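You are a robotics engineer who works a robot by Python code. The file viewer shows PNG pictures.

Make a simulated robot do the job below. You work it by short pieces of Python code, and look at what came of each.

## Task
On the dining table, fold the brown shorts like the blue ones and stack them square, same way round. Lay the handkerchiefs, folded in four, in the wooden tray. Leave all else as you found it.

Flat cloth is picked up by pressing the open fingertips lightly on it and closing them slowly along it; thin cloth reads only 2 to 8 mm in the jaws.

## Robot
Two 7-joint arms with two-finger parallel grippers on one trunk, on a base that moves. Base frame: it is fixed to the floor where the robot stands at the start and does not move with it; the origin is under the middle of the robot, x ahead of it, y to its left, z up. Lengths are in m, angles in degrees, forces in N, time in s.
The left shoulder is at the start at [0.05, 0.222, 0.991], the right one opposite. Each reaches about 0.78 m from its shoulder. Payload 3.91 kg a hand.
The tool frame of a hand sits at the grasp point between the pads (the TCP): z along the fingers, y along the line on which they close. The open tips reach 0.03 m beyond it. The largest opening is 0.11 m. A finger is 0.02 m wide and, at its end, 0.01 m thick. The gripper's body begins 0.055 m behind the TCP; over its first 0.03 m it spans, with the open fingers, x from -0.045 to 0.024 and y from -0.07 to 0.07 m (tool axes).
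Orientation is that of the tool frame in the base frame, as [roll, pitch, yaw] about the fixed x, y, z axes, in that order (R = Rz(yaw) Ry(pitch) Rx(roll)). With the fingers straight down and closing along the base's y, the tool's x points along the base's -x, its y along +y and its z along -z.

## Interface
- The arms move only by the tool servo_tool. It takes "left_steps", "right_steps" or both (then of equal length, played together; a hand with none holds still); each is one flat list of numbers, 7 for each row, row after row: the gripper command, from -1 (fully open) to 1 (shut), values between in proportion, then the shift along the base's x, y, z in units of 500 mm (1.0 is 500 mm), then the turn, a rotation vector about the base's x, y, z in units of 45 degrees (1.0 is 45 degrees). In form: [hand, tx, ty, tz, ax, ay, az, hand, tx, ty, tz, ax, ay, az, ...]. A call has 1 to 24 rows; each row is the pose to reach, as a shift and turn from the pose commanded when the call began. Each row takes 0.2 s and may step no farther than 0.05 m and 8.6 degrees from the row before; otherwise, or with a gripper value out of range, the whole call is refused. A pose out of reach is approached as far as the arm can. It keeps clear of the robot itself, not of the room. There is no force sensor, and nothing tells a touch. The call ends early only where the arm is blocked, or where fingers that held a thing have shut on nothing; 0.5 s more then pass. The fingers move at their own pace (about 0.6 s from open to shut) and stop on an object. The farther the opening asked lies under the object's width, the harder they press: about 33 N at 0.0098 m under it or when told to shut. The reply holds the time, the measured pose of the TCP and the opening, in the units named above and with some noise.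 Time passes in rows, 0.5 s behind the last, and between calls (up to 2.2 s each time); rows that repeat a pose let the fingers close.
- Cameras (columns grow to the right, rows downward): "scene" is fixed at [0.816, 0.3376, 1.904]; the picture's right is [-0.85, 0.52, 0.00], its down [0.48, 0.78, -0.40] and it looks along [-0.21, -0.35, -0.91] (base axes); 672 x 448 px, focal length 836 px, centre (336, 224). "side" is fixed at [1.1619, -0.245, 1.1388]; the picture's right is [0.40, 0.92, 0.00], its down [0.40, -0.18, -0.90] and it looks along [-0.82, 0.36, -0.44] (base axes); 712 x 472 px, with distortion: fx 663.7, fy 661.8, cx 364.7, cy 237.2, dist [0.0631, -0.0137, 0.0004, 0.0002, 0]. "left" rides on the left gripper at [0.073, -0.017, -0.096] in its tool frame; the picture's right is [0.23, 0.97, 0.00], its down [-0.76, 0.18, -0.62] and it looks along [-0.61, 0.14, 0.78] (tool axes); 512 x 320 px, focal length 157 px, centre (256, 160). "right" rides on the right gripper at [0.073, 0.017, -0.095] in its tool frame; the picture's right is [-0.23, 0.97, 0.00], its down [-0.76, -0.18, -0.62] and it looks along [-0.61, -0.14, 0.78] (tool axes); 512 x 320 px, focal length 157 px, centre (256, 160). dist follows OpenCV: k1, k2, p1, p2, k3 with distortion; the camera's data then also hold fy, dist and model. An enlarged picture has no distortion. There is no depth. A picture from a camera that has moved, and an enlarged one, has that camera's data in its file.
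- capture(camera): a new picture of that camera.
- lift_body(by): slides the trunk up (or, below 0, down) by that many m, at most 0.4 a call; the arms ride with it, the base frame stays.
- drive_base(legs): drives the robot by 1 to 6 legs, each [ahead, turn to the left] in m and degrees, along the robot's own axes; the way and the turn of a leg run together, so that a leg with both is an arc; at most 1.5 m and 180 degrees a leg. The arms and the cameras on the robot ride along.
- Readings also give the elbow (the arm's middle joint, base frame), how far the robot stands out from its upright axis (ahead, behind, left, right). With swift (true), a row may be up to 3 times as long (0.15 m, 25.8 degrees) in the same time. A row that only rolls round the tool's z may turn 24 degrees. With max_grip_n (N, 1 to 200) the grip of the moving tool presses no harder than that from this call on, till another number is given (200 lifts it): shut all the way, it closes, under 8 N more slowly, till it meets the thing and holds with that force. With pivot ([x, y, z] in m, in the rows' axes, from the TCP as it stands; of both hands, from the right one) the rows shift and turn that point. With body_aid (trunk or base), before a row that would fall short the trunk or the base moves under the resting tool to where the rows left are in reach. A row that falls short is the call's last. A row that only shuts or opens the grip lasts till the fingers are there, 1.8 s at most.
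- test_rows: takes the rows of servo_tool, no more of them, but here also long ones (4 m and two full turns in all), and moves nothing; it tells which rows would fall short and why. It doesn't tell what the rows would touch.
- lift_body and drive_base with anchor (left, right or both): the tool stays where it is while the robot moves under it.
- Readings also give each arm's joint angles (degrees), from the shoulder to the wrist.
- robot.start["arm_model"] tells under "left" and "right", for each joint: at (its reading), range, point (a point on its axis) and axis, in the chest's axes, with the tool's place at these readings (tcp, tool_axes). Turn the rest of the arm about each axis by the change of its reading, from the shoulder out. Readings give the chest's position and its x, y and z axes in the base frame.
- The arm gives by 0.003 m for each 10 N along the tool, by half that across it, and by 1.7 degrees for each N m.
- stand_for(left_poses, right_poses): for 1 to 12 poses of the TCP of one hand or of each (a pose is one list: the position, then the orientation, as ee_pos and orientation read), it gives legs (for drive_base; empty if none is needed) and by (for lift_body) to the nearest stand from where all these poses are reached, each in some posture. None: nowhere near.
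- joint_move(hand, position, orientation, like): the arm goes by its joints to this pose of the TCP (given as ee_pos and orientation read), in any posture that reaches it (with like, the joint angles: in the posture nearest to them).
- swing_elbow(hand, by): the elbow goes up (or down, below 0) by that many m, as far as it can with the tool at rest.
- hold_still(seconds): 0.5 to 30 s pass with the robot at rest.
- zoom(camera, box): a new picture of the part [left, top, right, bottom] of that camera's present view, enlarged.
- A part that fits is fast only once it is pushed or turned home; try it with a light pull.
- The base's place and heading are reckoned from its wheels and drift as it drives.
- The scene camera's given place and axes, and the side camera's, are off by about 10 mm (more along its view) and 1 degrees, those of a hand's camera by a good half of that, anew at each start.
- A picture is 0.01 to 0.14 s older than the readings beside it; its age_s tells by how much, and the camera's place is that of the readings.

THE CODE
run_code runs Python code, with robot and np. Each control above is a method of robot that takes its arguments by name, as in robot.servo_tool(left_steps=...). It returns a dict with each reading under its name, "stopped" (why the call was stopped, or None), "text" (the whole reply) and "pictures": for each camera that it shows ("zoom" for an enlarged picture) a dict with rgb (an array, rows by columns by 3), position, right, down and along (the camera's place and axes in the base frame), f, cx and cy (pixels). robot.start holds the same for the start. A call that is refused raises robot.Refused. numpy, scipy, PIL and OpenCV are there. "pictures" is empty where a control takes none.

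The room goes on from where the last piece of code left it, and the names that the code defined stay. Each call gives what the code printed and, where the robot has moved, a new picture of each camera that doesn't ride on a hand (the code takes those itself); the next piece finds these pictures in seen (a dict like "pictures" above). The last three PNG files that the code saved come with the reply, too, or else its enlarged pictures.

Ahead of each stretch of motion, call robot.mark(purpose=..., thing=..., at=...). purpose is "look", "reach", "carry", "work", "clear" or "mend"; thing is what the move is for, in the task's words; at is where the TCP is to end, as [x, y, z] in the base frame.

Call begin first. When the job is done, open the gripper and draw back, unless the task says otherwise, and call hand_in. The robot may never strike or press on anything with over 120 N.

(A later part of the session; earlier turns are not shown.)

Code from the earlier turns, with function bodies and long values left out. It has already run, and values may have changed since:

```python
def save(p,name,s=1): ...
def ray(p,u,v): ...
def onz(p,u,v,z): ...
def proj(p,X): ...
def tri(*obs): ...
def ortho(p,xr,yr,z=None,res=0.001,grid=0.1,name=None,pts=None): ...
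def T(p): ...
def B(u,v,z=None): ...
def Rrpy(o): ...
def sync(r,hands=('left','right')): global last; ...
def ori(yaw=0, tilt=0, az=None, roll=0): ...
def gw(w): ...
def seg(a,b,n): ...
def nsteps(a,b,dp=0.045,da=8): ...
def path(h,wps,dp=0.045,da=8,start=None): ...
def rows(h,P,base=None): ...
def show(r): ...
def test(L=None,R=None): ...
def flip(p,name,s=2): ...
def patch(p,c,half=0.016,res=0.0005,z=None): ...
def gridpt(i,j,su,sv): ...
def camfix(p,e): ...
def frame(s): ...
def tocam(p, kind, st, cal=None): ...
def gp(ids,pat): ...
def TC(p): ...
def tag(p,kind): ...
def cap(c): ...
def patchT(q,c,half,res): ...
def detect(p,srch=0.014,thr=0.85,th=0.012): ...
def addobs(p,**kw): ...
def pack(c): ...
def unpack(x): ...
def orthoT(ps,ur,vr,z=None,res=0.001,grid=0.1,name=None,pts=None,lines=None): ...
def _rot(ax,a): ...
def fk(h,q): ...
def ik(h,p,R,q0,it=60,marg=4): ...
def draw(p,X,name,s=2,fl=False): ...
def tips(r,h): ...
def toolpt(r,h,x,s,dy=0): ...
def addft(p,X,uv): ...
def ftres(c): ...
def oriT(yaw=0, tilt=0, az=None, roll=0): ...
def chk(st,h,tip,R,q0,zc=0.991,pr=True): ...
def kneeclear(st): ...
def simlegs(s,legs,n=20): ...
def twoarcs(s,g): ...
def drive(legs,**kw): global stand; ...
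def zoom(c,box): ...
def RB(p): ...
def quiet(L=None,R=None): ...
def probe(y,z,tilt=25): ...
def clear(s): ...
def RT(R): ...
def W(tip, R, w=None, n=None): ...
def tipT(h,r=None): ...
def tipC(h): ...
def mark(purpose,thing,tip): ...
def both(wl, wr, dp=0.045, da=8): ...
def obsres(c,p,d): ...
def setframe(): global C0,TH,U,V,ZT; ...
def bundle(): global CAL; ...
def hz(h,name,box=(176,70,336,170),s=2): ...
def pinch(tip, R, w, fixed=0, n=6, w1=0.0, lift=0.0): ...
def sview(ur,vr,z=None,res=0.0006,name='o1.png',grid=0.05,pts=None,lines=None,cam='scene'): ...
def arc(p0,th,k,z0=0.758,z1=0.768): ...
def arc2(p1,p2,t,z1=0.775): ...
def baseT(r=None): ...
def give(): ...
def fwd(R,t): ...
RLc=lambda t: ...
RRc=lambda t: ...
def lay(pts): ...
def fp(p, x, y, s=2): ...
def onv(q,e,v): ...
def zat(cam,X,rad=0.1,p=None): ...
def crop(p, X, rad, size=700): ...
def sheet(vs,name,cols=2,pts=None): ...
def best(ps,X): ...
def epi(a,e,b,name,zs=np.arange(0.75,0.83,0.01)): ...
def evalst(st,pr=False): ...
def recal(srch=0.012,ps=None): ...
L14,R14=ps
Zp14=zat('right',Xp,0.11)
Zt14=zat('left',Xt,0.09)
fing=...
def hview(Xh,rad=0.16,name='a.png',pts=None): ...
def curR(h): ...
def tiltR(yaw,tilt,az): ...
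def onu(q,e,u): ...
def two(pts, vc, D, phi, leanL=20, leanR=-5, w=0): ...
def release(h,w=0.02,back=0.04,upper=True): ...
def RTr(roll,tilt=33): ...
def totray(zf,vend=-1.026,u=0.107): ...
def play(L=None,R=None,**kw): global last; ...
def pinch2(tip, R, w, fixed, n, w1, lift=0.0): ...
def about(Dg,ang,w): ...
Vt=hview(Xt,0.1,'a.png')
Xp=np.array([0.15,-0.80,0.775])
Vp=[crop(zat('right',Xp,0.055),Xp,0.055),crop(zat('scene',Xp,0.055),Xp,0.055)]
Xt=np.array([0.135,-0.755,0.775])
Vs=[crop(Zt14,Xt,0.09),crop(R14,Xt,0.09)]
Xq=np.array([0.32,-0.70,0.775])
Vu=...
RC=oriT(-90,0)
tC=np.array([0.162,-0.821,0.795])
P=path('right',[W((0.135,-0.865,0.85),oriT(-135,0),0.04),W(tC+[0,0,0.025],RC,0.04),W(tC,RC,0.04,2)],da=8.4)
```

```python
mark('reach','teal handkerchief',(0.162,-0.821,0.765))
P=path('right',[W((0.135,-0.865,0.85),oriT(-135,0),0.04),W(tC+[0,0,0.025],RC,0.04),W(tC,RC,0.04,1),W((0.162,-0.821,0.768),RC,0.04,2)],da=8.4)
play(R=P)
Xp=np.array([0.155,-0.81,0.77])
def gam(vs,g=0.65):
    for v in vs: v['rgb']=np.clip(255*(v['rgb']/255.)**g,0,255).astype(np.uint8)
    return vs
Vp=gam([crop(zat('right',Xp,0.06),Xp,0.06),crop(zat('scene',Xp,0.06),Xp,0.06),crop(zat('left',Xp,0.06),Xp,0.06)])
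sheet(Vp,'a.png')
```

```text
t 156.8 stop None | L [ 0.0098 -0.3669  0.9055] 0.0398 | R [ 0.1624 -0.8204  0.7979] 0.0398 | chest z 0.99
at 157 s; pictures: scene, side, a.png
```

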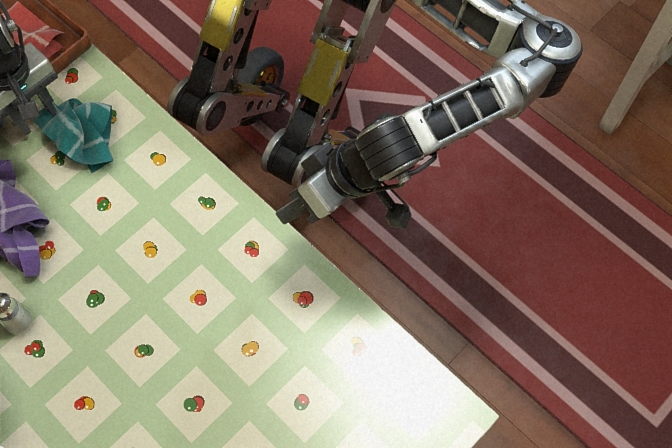

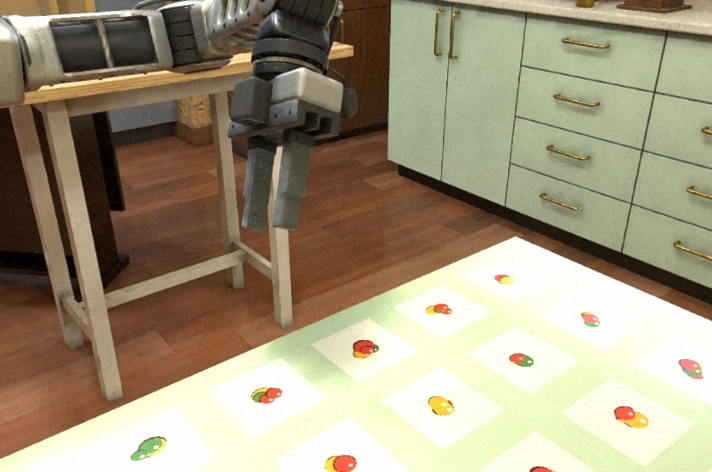

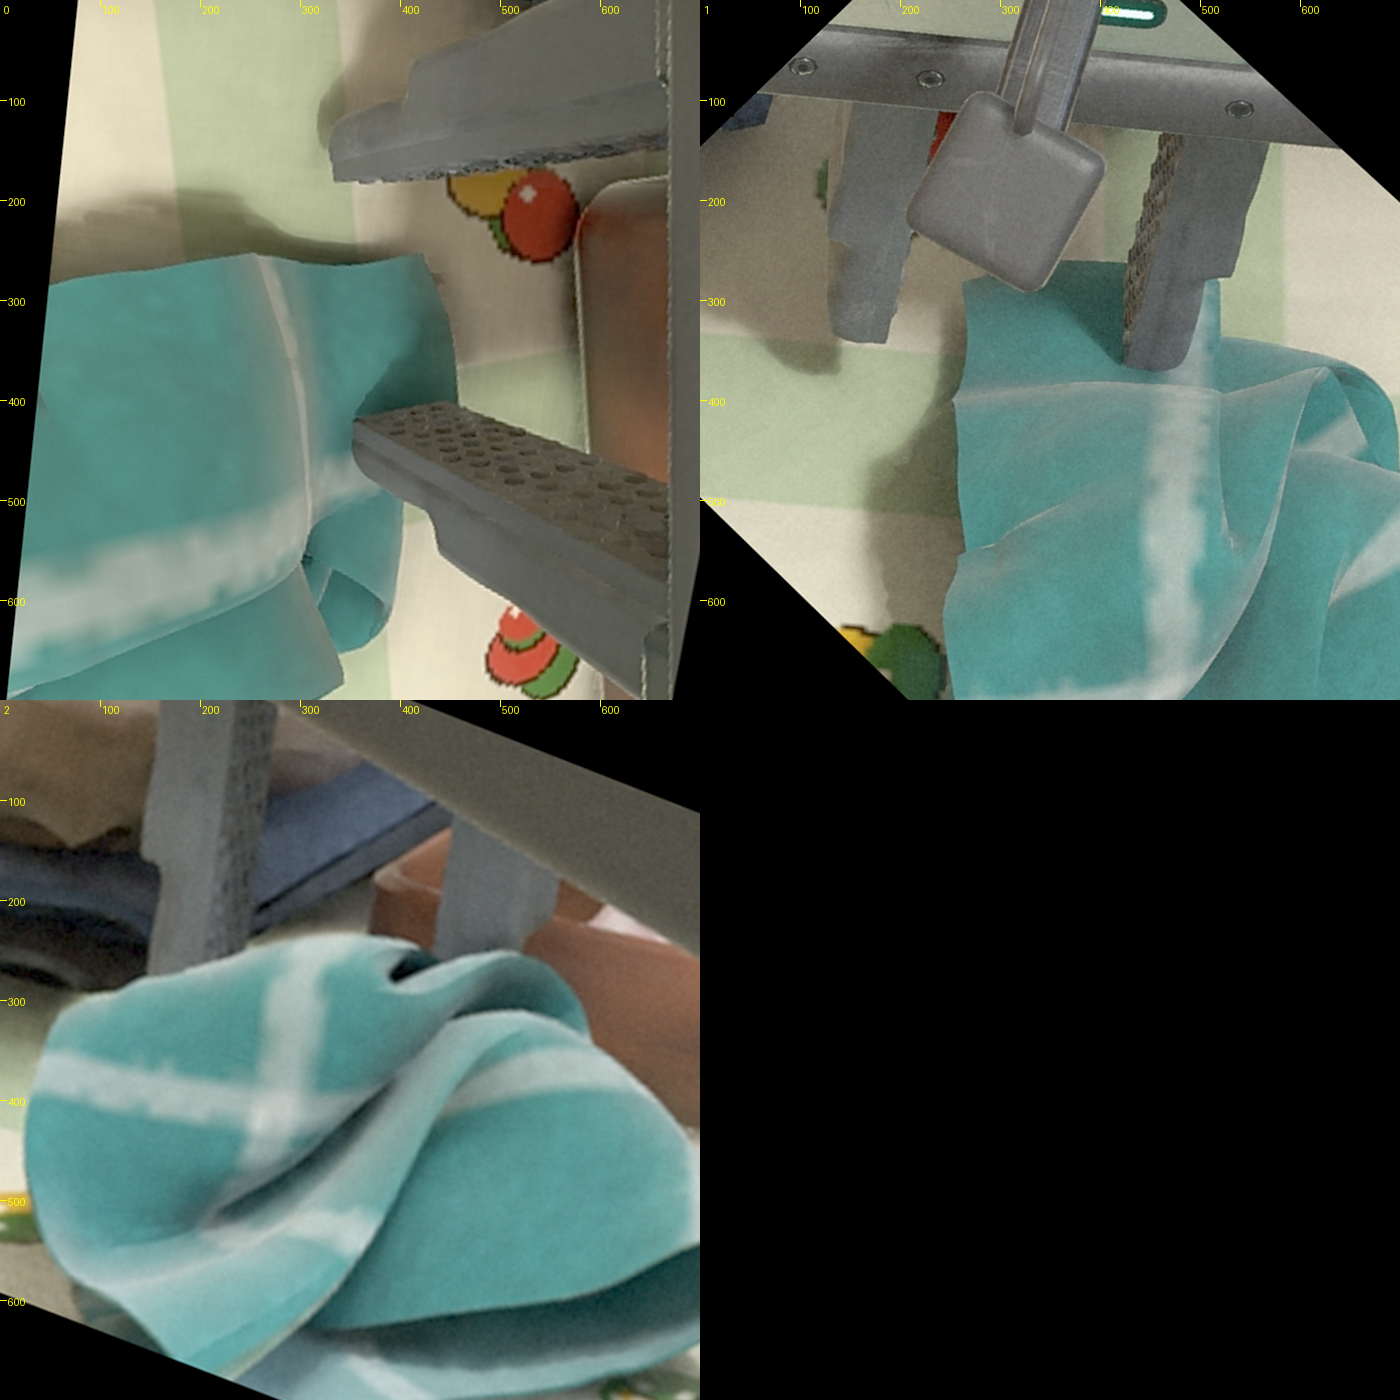

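```python
print('C',tri((Vp[0],422,255),(Vp[1],265,282)))
print('F',tri((Vp[0],255,253),(Vp[1],255,398)))
print('mid',tri((Vp[0],340,263),(Vp[1],263,345)))
print('finger corner',tri((Vp[0],354,420),(Vp[1],428,364)), fing('right'))
Xp=np.array([0.16,-0.825,0.765])
sheet(gam([crop(zat('right',Xp,0.03),Xp,0.03),crop(zat('scene',Xp,0.03),Xp,0.03)],0.6),'a.png')
```

```text
C (array([ 0.1684, -0.8326,  0.7563]), [0.00033450977071317436, 0.00033450977071320835])
F (array([ 0.173 , -0.7922,  0.7788]), [0.0005364631817689494, 0.0005364631817689302])
mid (array([ 0.17  , -0.8097,  0.7696]), [3.6140933424179736e-05, 3.614093342414779e-05])
finger corner (array([ 0.1409, -0.8119,  0.765 ]), [0.00023626231094487718, 0.00023626231094497872]) [[ 0.1424 -0.8304  0.7679]
 [ 0.1426 -0.8104  0.7679]
 [ 0.1822 -0.8306  0.7679]
 [ 0.1823 -0.8106  0.7679]]
at 157 s; pictures: a.png
```

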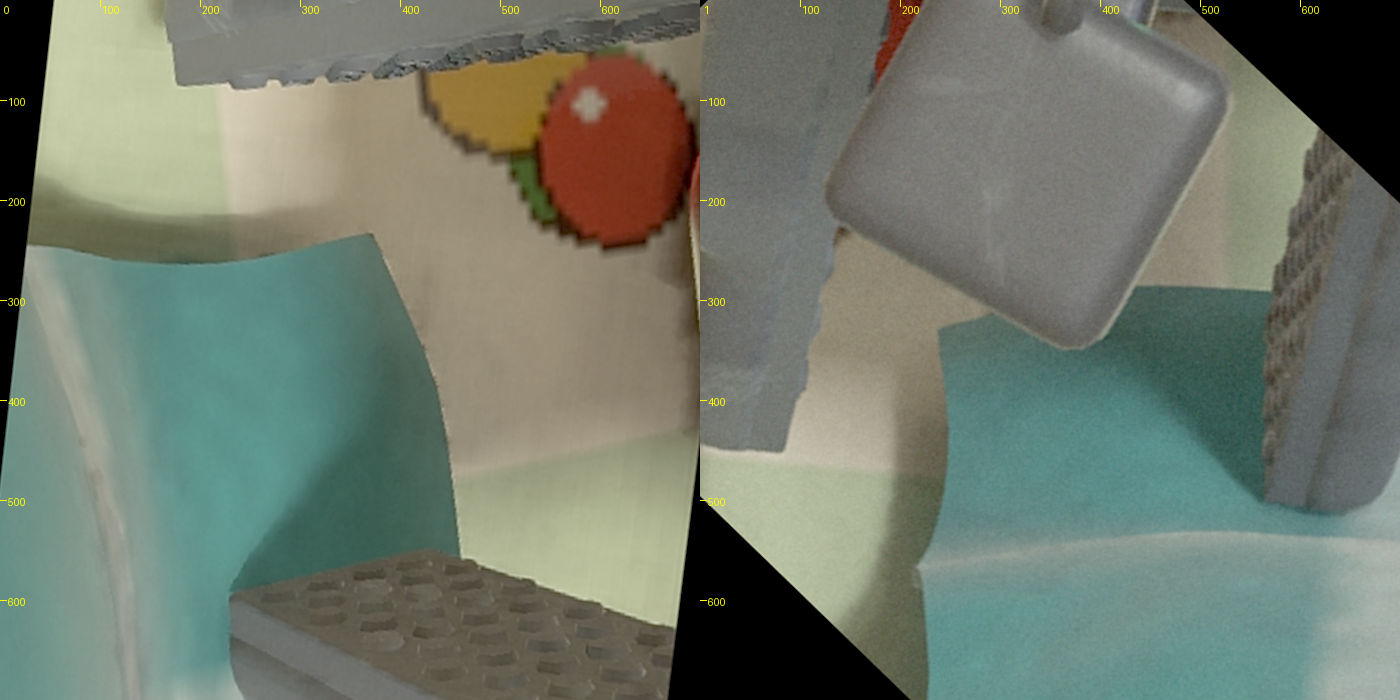

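```python
t0=np.array([0.162,-0.820,0.7585])
play(R=path('right',[W(t0,RC,0.04,1)]+pinch2(t0,RC,0.04,-1,4,0.014)))
give()
Xp=np.array([0.155,-0.82,0.765])
Vp=gam([crop(zat('right',Xp,0.04),Xp,0.04),crop(zat('scene',Xp,0.04),Xp,0.04)],0.6);sheet(Vp,'a.png')
```

```text
t 158.7 stop None | L [ 0.0098 -0.3669  0.9056] 0.0398 | R [ 0.1501 -0.8199  0.7884] 0.0134 | chest z 0.99
left [ 0.0202 -0.3796  0.8805] [0.2486 0.3585 0.4854] [-0.07 -0.2  -0.06]
right [ 0.1501 -0.82    0.7584] [ 1.11    0.0296 -0.0998] [-0.19 -0.05  0.  ]
at 159 s; pictures: scene, side, a.png
```

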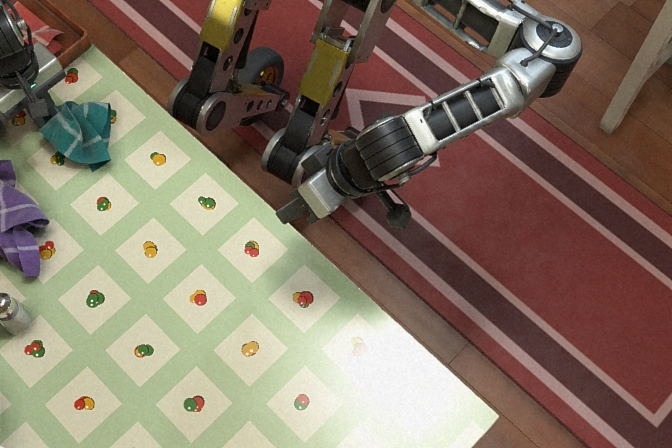

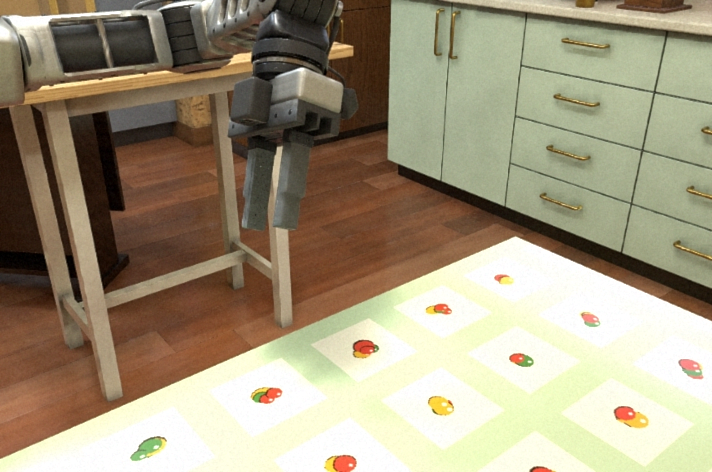

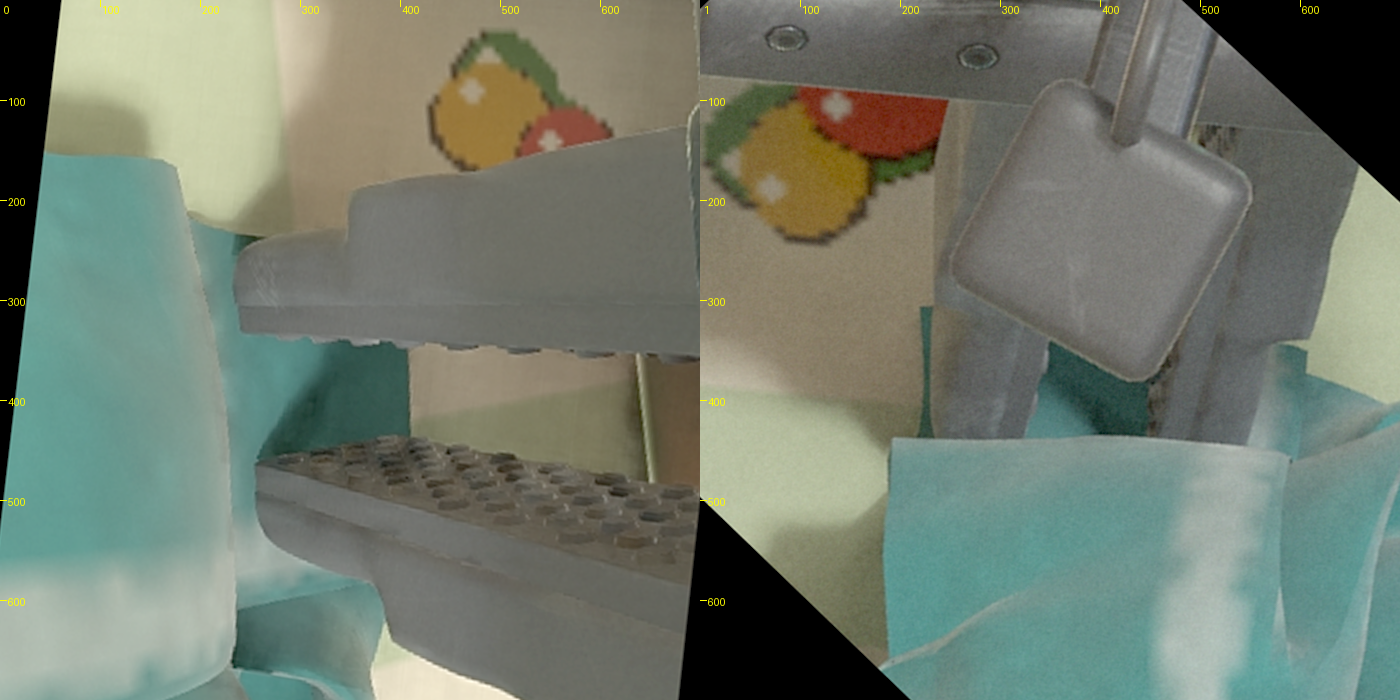

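```python
mark('mend','teal handkerchief',(0.158,-0.823,0.751))
t0=np.array([0.1595,-0.823,0.7515])
play(R=path('right',[W((0.155,-0.822,0.760),RC,0.014,1),W(t0+[0,0,0.007],RC,0.031,1),W(t0,RC,0.031,2)]))
give()
Vp=gam([crop(zat('right',Xp,0.04),Xp,0.04),crop(zat('scene',Xp,0.04),Xp,0.04)],0.6);sheet(Vp,'a.png')
```

```text
t 159.9 stop None | L [ 0.0096 -0.367   0.9057] 0.0398 | R [ 0.1604 -0.8227  0.7838] 0.0306 | chest z 0.9901
left [ 0.02   -0.3797  0.8806] [0.0294 0.3144 0.5854] [-0.07 -0.2  -0.06]
right [ 0.1604 -0.8227  0.7538] [0.9357 0.2766 2.3   ] [-0.1  -0.03  0.  ]
at 160 s; pictures: scene, side, a.png
```

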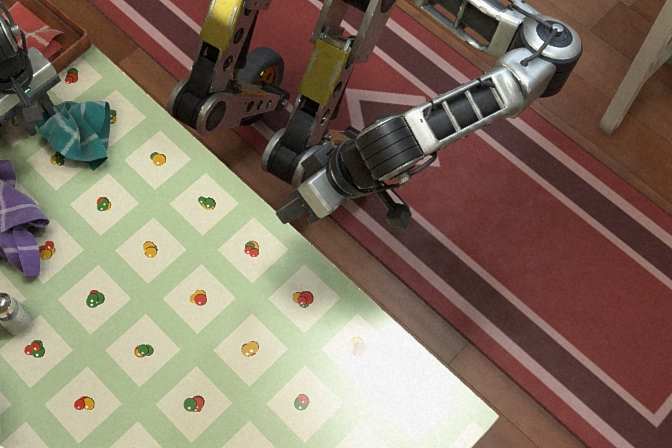

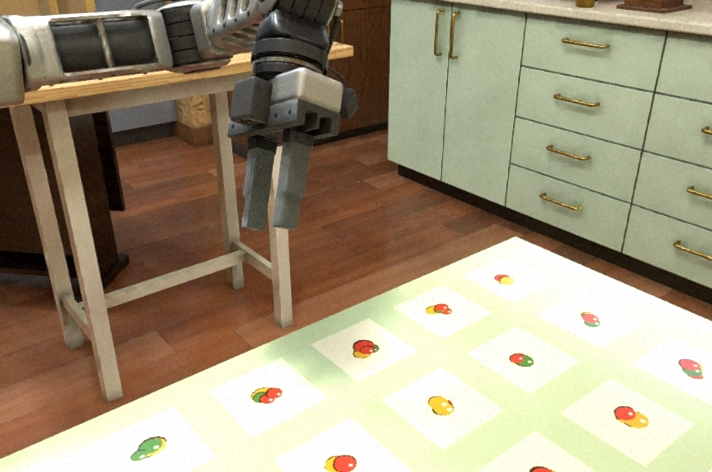

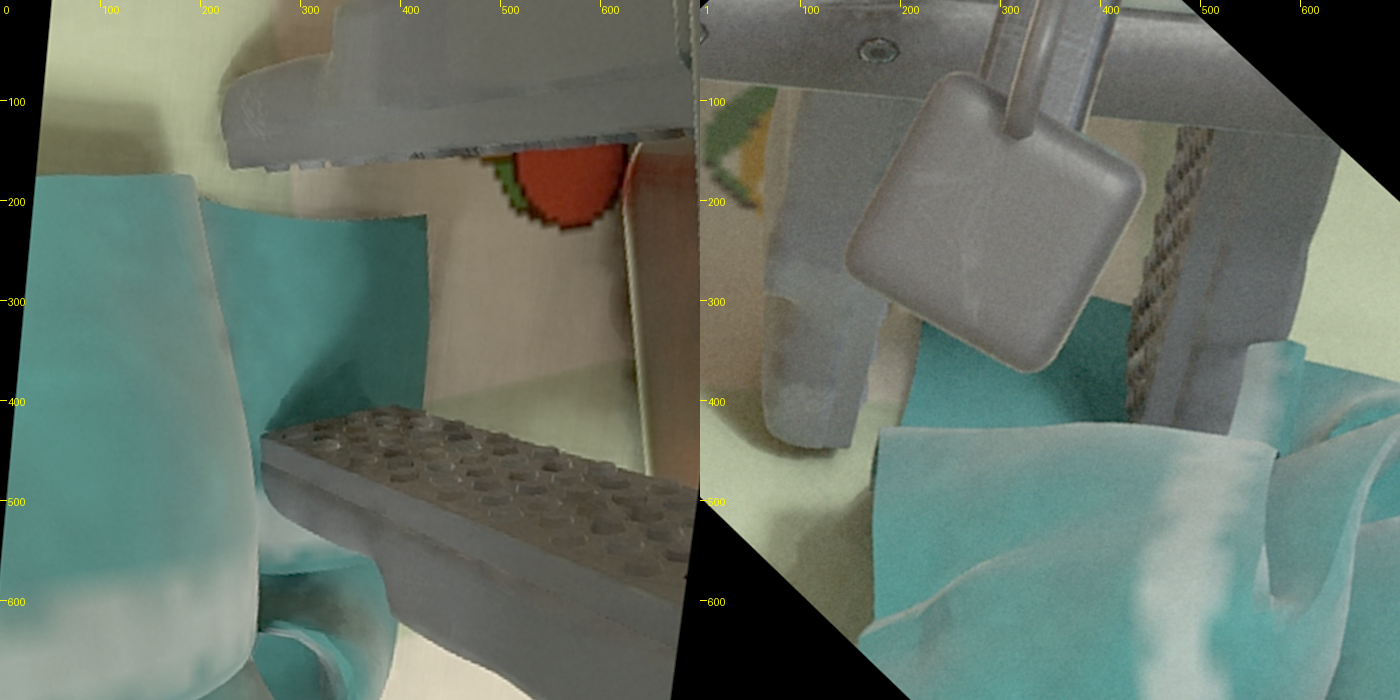

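```python
RC2=fwd(RC,-4)
print(fing('right',t0,RC2,0.031))
t1=np.array([0.1595,-0.823,0.7510])
wp=[W(t1,RC2,0.031,1)]+pinch2(t1,RC2,0.031,-1,4,0.006,lift=0.001)
wp+=[W(t1+[-0.0135,0,0.001],RC2,0,1),W(t1+[-0.0135,0,0.001],RC2,0,1)]
play(R=path('right',wp))
give()
Vp=gam([crop(zat('right',Xp,0.04),Xp,0.04),crop(zat('scene',Xp,0.04),Xp,0.04)],0.6);sheet(Vp,'a.png')
```

```text
[[ 0.144  -0.833   0.7526]
 [ 0.144  -0.813   0.7526]
 [ 0.175  -0.833   0.7504]
 [ 0.175  -0.813   0.7504]]
t 162.2 stop None | L [ 0.0094 -0.3668  0.9057] 0.0398 | R [ 0.1482 -0.8218  0.7855] 0.0029 | chest z 0.9901
left [ 0.0198 -0.3796  0.8806] [-0.2374  0.4459  0.606 ] [-0.17 -0.21 -0.06]
right [ 0.1462 -0.8217  0.7556] [0.1854 1.2564 3.5697] [ 0.22 -0.04  0.2 ]
at 162 s; pictures: scene, side, a.png
```

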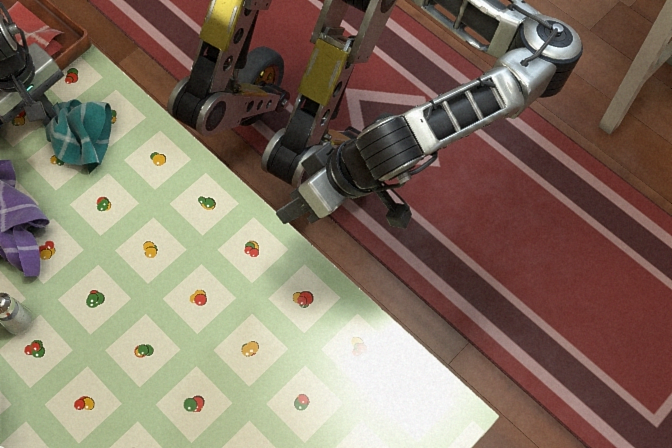

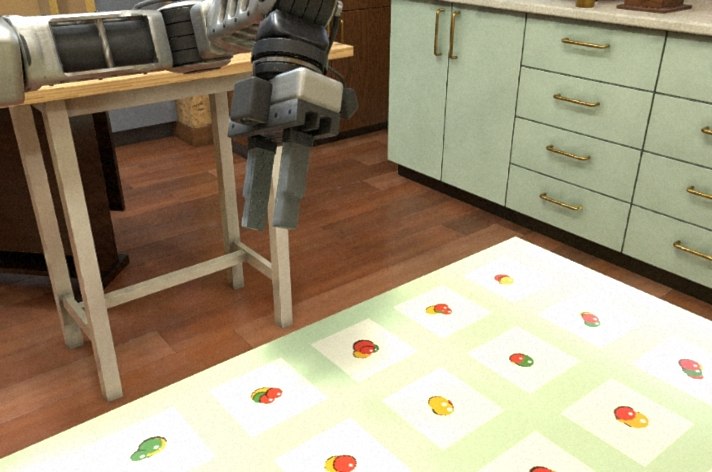

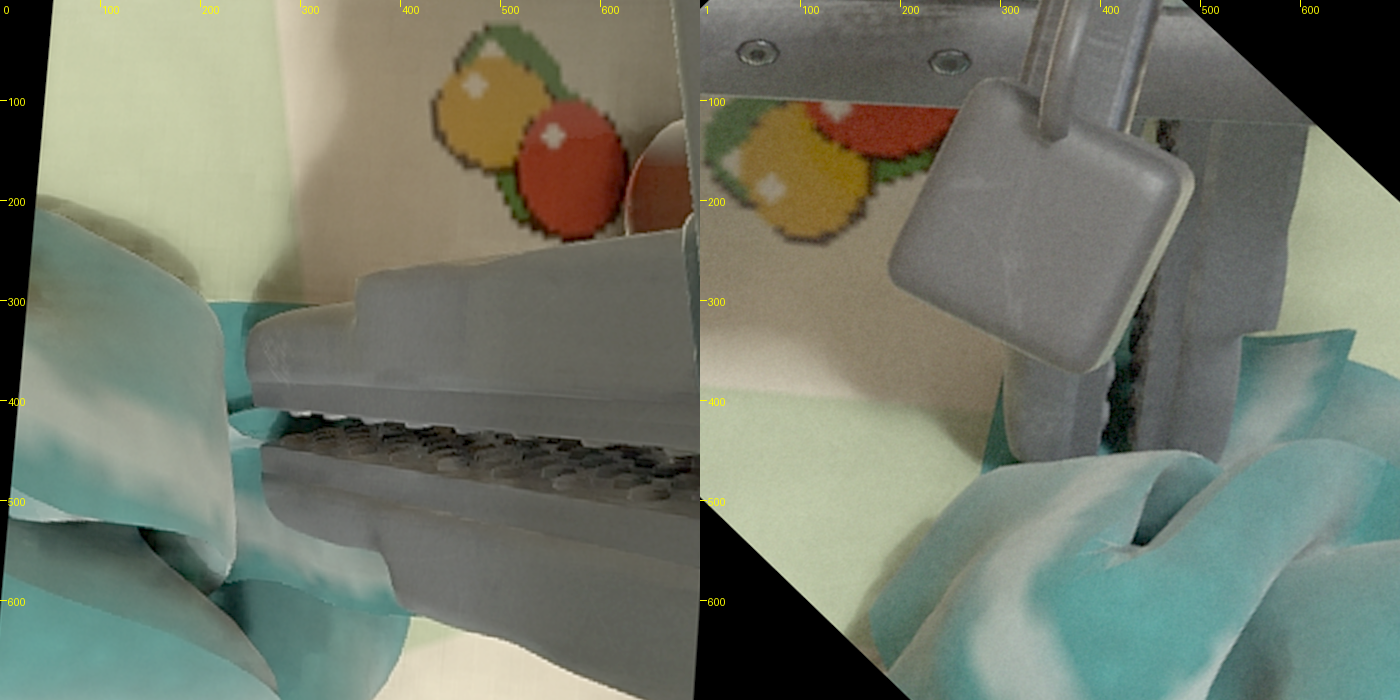

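```python
RH=oriT(-90,0,None,-22)
print(RH.apply([0,0,1]))
wr=[W((0.146,-0.815,0.80),RC2,0),W((0.135,-0.76,0.93),oriT(-90,0,None,-8),0),W((0.12,-0.68,1.08),oriT(-90,0,None,-18),0),W((0.115,-0.655,1.15),RH,0)]
RL0=fwd(oriT(-90,70),10)
print(RL0.apply([0,0,1]),curR('left').apply([0,0,1]))
Pr=path('right',wr,dp=0.035);Pl=path('left',[W((0.09,-0.45,0.93),RL0,0.042,len(Pr))])
print(len(Pr),quiet(Pl,Pr))
```

```text
[ 0.     -0.3746 -0.9272]
[ 0.0594 -0.9397 -0.3368] [ 0.3446 -0.421  -0.8391]
15 right hand would fall short: row 12, 13, 14, 15 (row 12: joint 6 at its end (1 is at the shoulder); short by 0.033 m and 2.0 degrees; the last pose is in reach with the trunk moved by 0.2 m; with body_aid the robot looks for a place from which the rows are in reach)
at 162 s; pictures: scene, side
```

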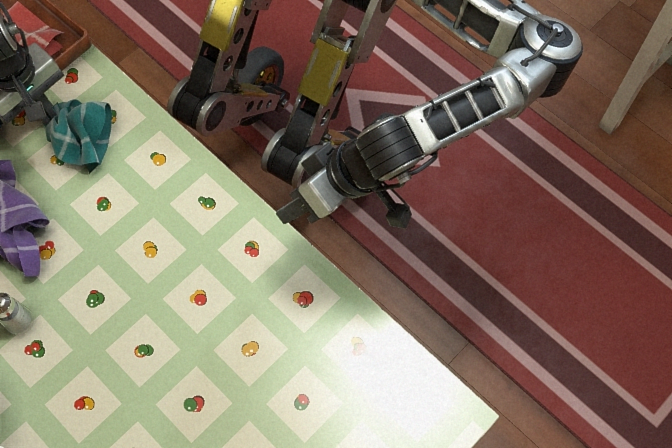

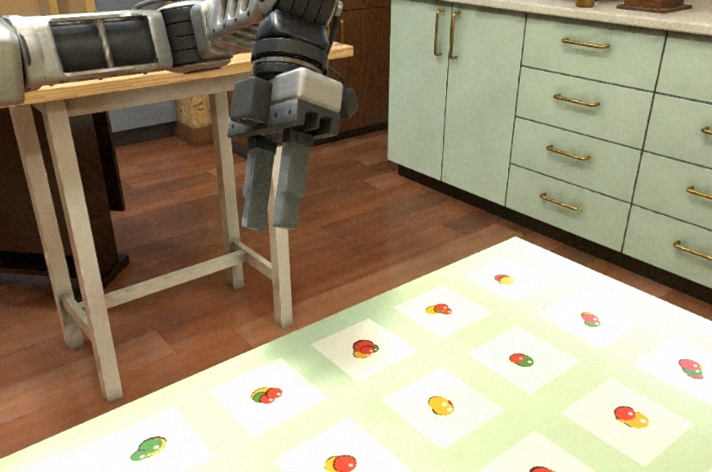

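```python
for tl,rl,v,z in [(15,-22,-0.655,1.13),(20,-20,-0.655,1.13),(15,-12,-0.65,1.13),(25,-22,-0.65,1.13)]:
    RH=fwd(oriT(-90,0,None,rl),tl)
    wr=[W((0.146,-0.815,0.80),RC2,0),W((0.135,-0.76,0.93),fwd(oriT(-90,0,None,rl*.4),tl*.4),0),W((0.12,-0.68,1.07),fwd(oriT(-90,0,None,rl*.85),tl*.85),0),W((0.115,v,z),RH,0)]
    Pr=path('right',wr,dp=0.035);Pl=path('left',[W((0.09,-0.45,0.93),RL0,0.042,len(Pr))])
    print(tl,rl,v,z,len(Pr),quiet(Pl,Pr))
```

```text
15 -22 -0.655 1.13 14 right hand would fall short: row 13, 14 (row 13: the arm would meet the robot's body; short by 0.027 m and 2.0 degrees; the last pose is in reach with the trunk moved by 0.2 m; with body_aid the robot looks for a place from which the rows are in reach)
20 -20 -0.655 1.13 14 right hand would fall short: row 13, 14 (row 13: the arm would meet the robot's body; short by 0.008 m and 1.0 degrees; the last pose is in reach with the trunk moved by 0.15 m; with body_aid the robot looks for a place from which the rows are in reach)
15 -12 -0.65 1.13 14 right hand would fall short: row 14 (row 14: the arm would meet the robot's body; short by 0.028 m and 1.0 degrees; the last pose is in reach with the trunk moved by 0.15 m; with body_aid the robot looks for a place from which the rows are in reach)
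25 -22 -0.65 1.13 14 right hand would fall short: row 13, 14 (row 13: the arm would meet the robot's body; short by 0.006 m and 0.0 degrees; the last pose is in reach with the trunk moved by 0.15 m; with body_aid the robot looks for a place from which the rows are in reach)
at 162 s; pictures: scene, side
```

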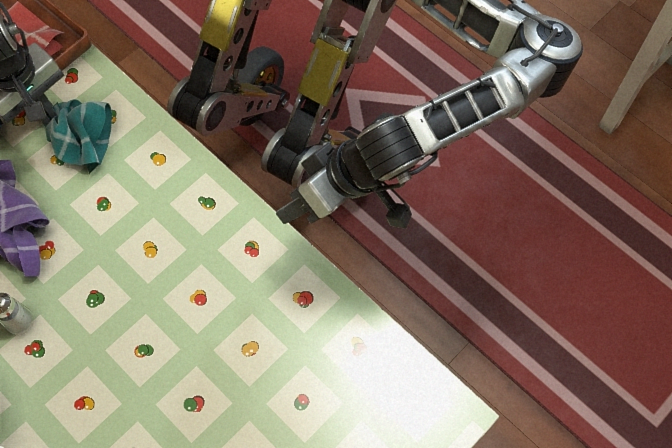

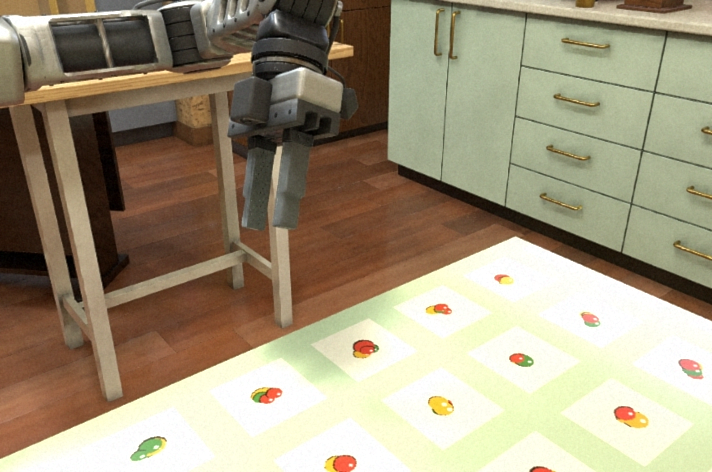

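```python
tl,rl,v,z=20,-18,-0.69,1.125
RH=fwd(oriT(-90,0,None,rl),tl)
wr=[W((0.146,-0.815,0.80),RC2,0),W((0.137,-0.775,0.93),fwd(oriT(-90,0,None,rl*.4),tl*.4),0),W((0.125,-0.71,1.07),fwd(oriT(-90,0,None,rl*.85),tl*.85),0),W((0.12,v,z),RH,0,3)]
Pr=path('right',wr,dp=0.035);Pl=path('left',[W((0.09,-0.48,0.92),RL0,0.042,len(Pr))])
t=quiet(Pl,Pr);print(t)
if t.startswith('every'):
    mark('carry','teal handkerchief',(0.12,v,z))
    play(Pl,Pr)
    Xh=np.array([0.12,v,0.96]);Vh=hview(Xh,0.2,'a.png')
```

```text
every row is in reach
t 165.5 stop None | L [ 0.0876 -0.4514  0.9302] 0.0429 | R [ 0.1104 -0.6806  1.1524] 0.0019 | chest z 0.9897
at 166 s; pictures: scene, side, a.png
```

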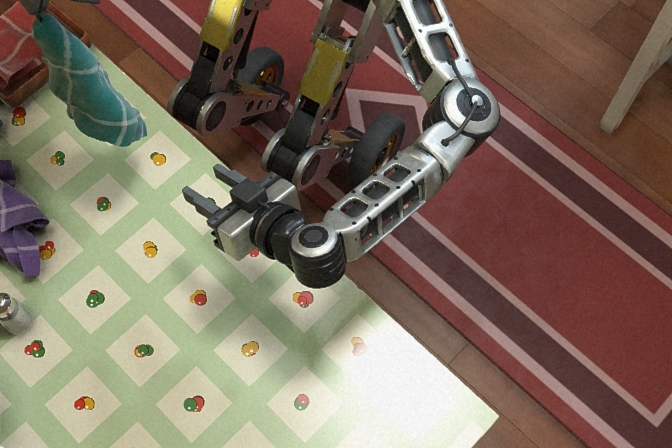

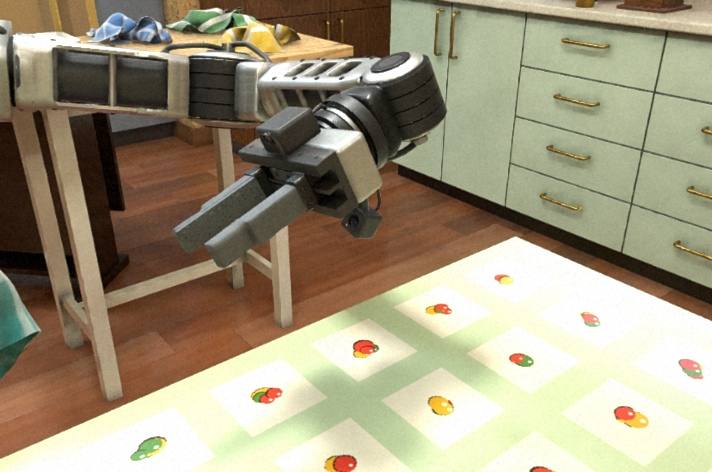

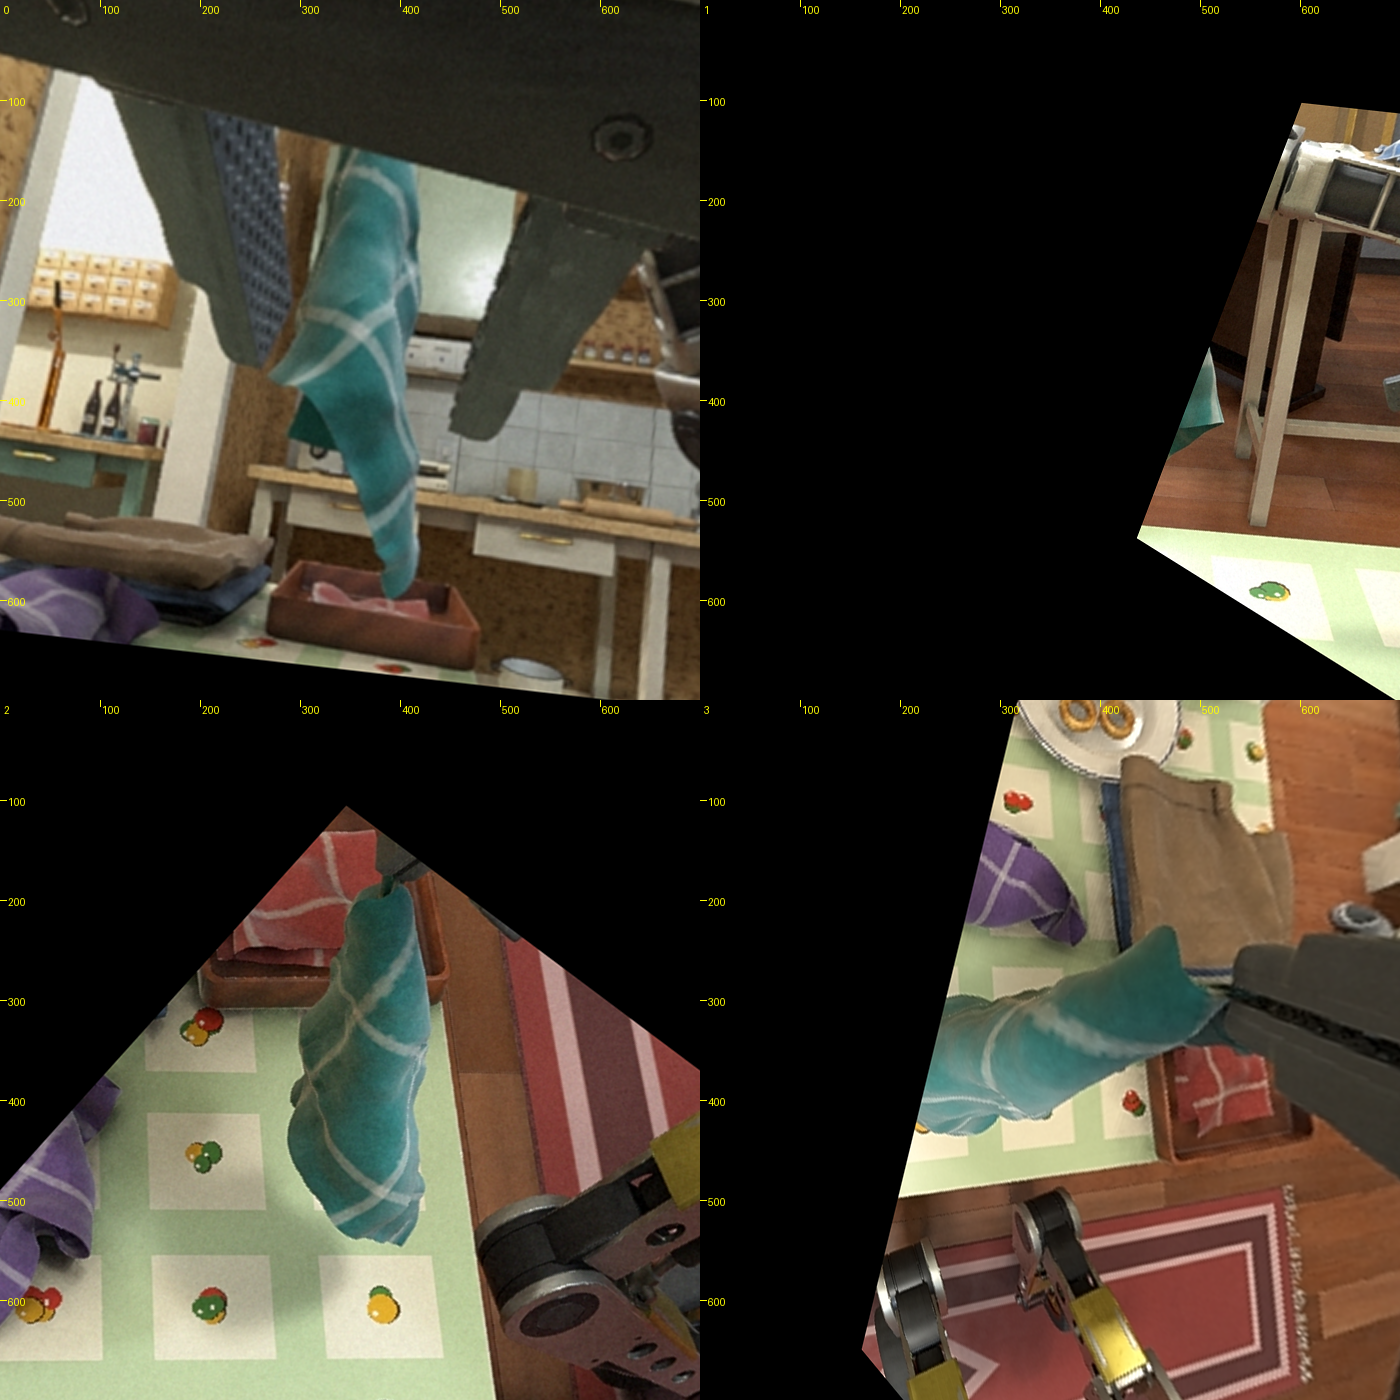

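```python
last=robot.hold_still(seconds=2.0)
Xh=np.array([0.12,-0.68,0.96]);Vh=hview(Xh,0.19,'a.png')
Xg=tipT('right')
sheet(gam([crop(zat('right',Xg-[0,0,0.01],0.05),Xg-[0,0,0.01],0.05),crop(zat('scene',Xg-[0,0,0.02],0.05),Xg-[0,0,0.02],0.05)]),'b.png')
```

```text
at 170 s; pictures: scene, side, a.png, b.png
```

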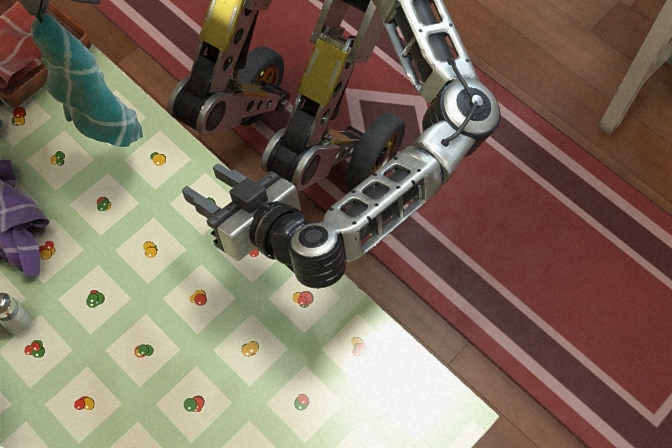

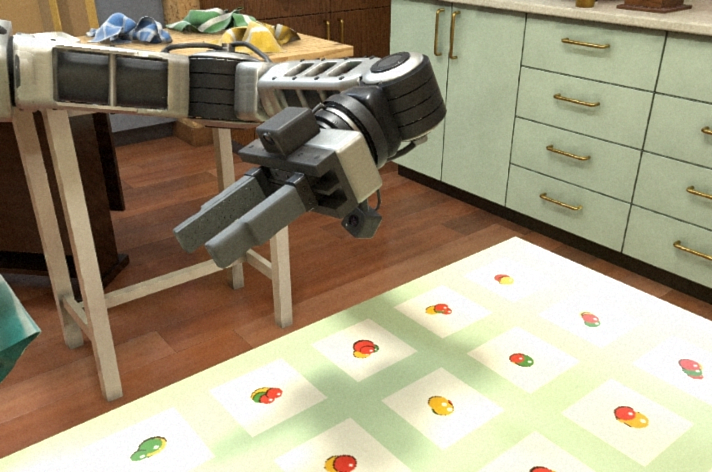

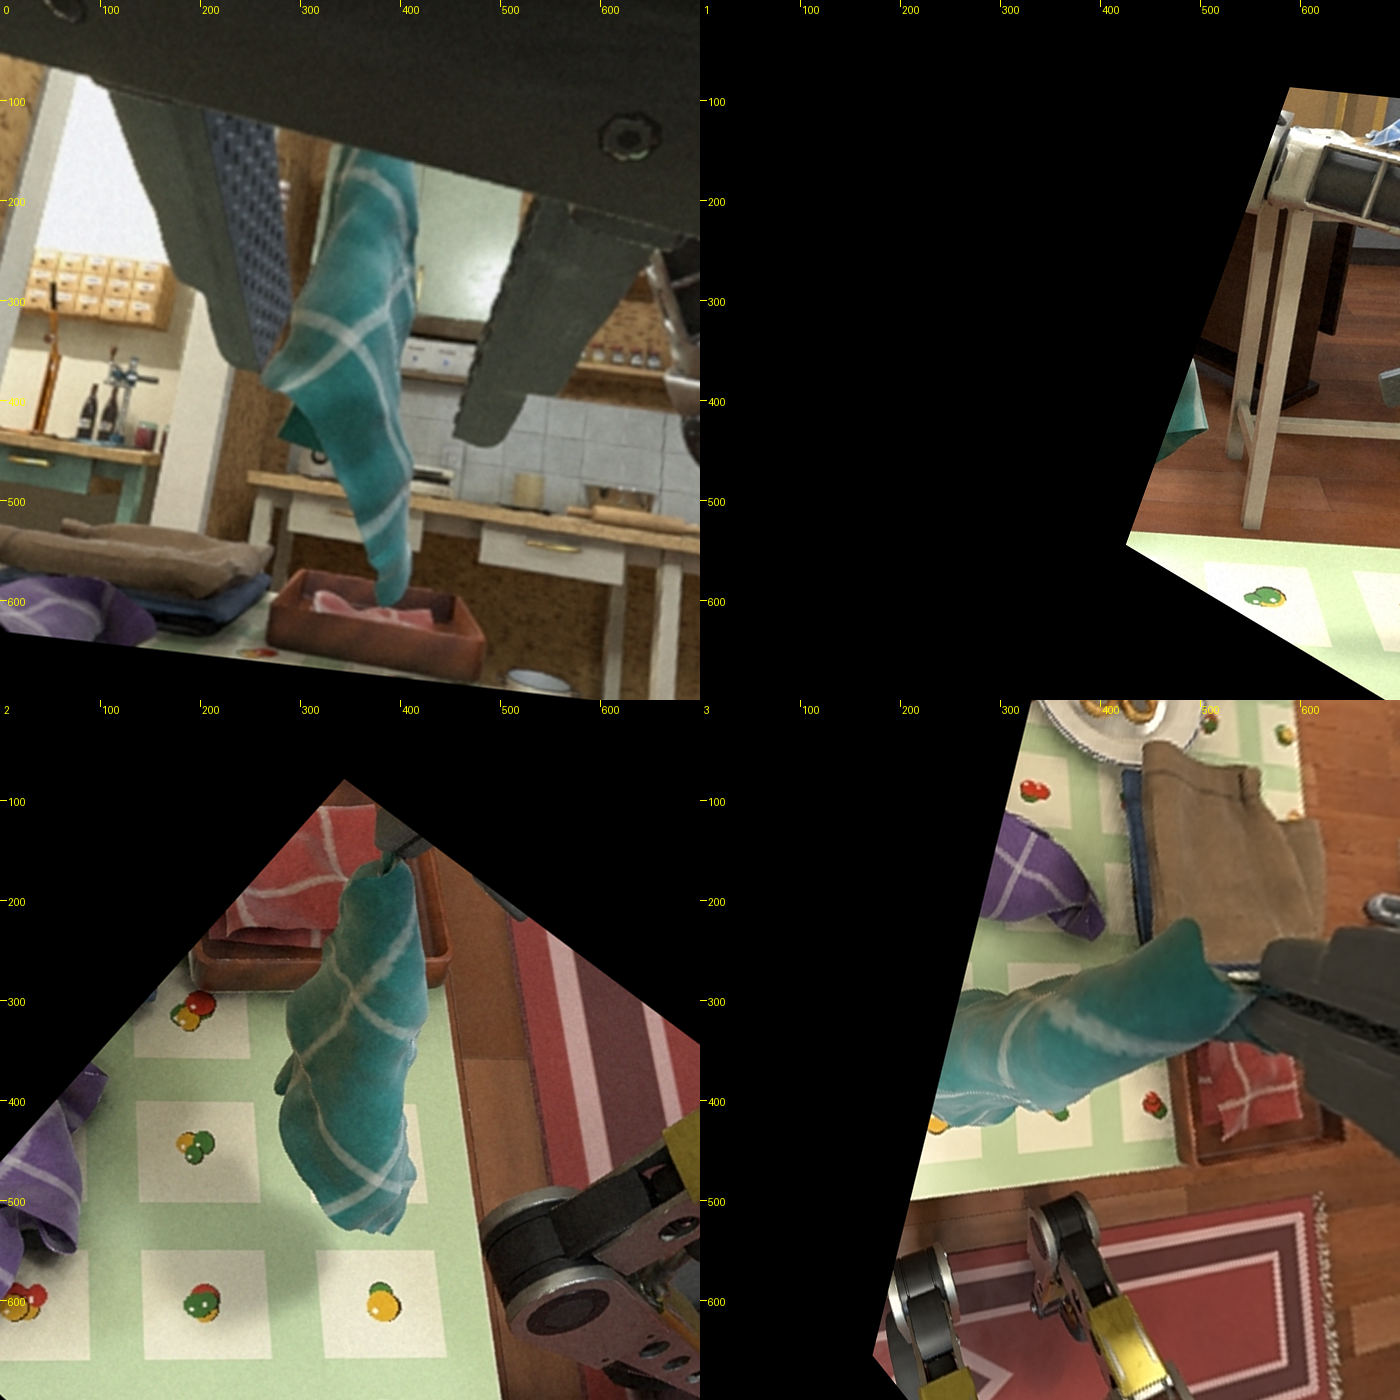

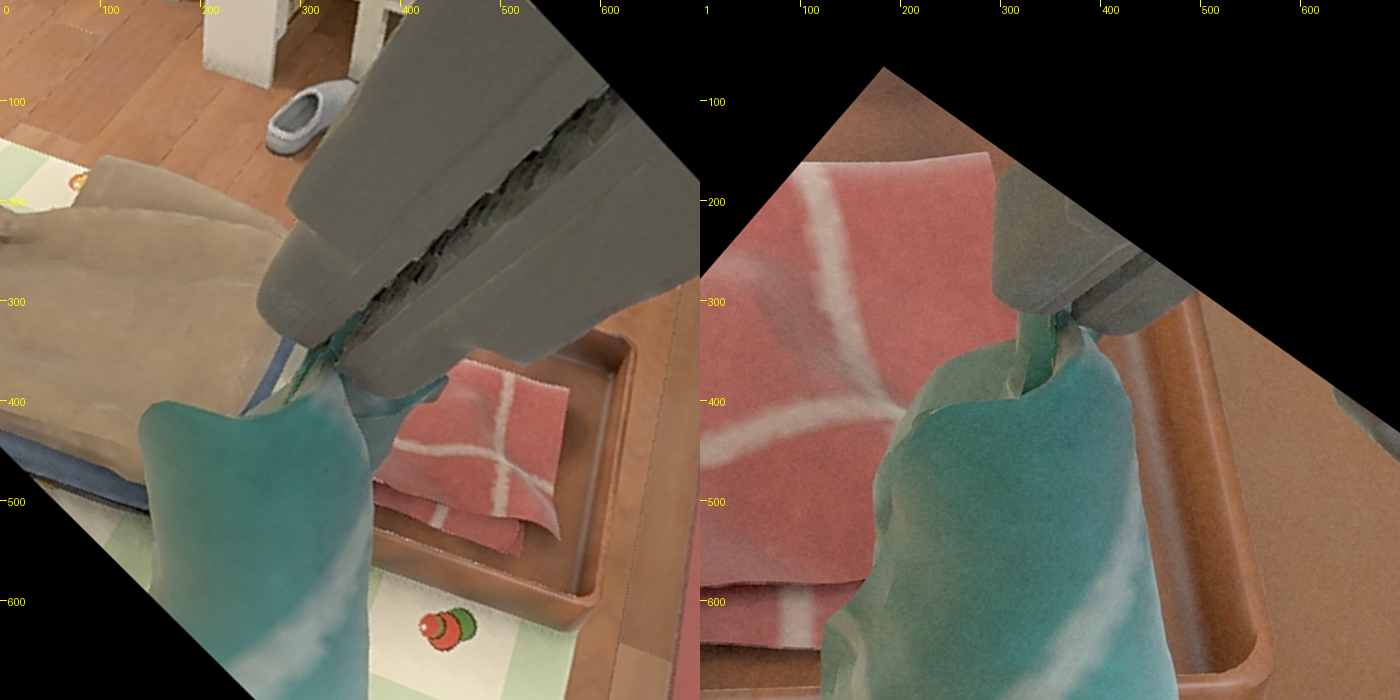

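```python
Xh=np.array([0.135,-0.66,0.915])
Vh=gam([crop(zat(c,Xh,0.1),Xh,0.1) for c in('left','side','scene','right')],0.7);sheet(Vh,'a.png')
```

```text
at 170 s; pictures: a.png
```

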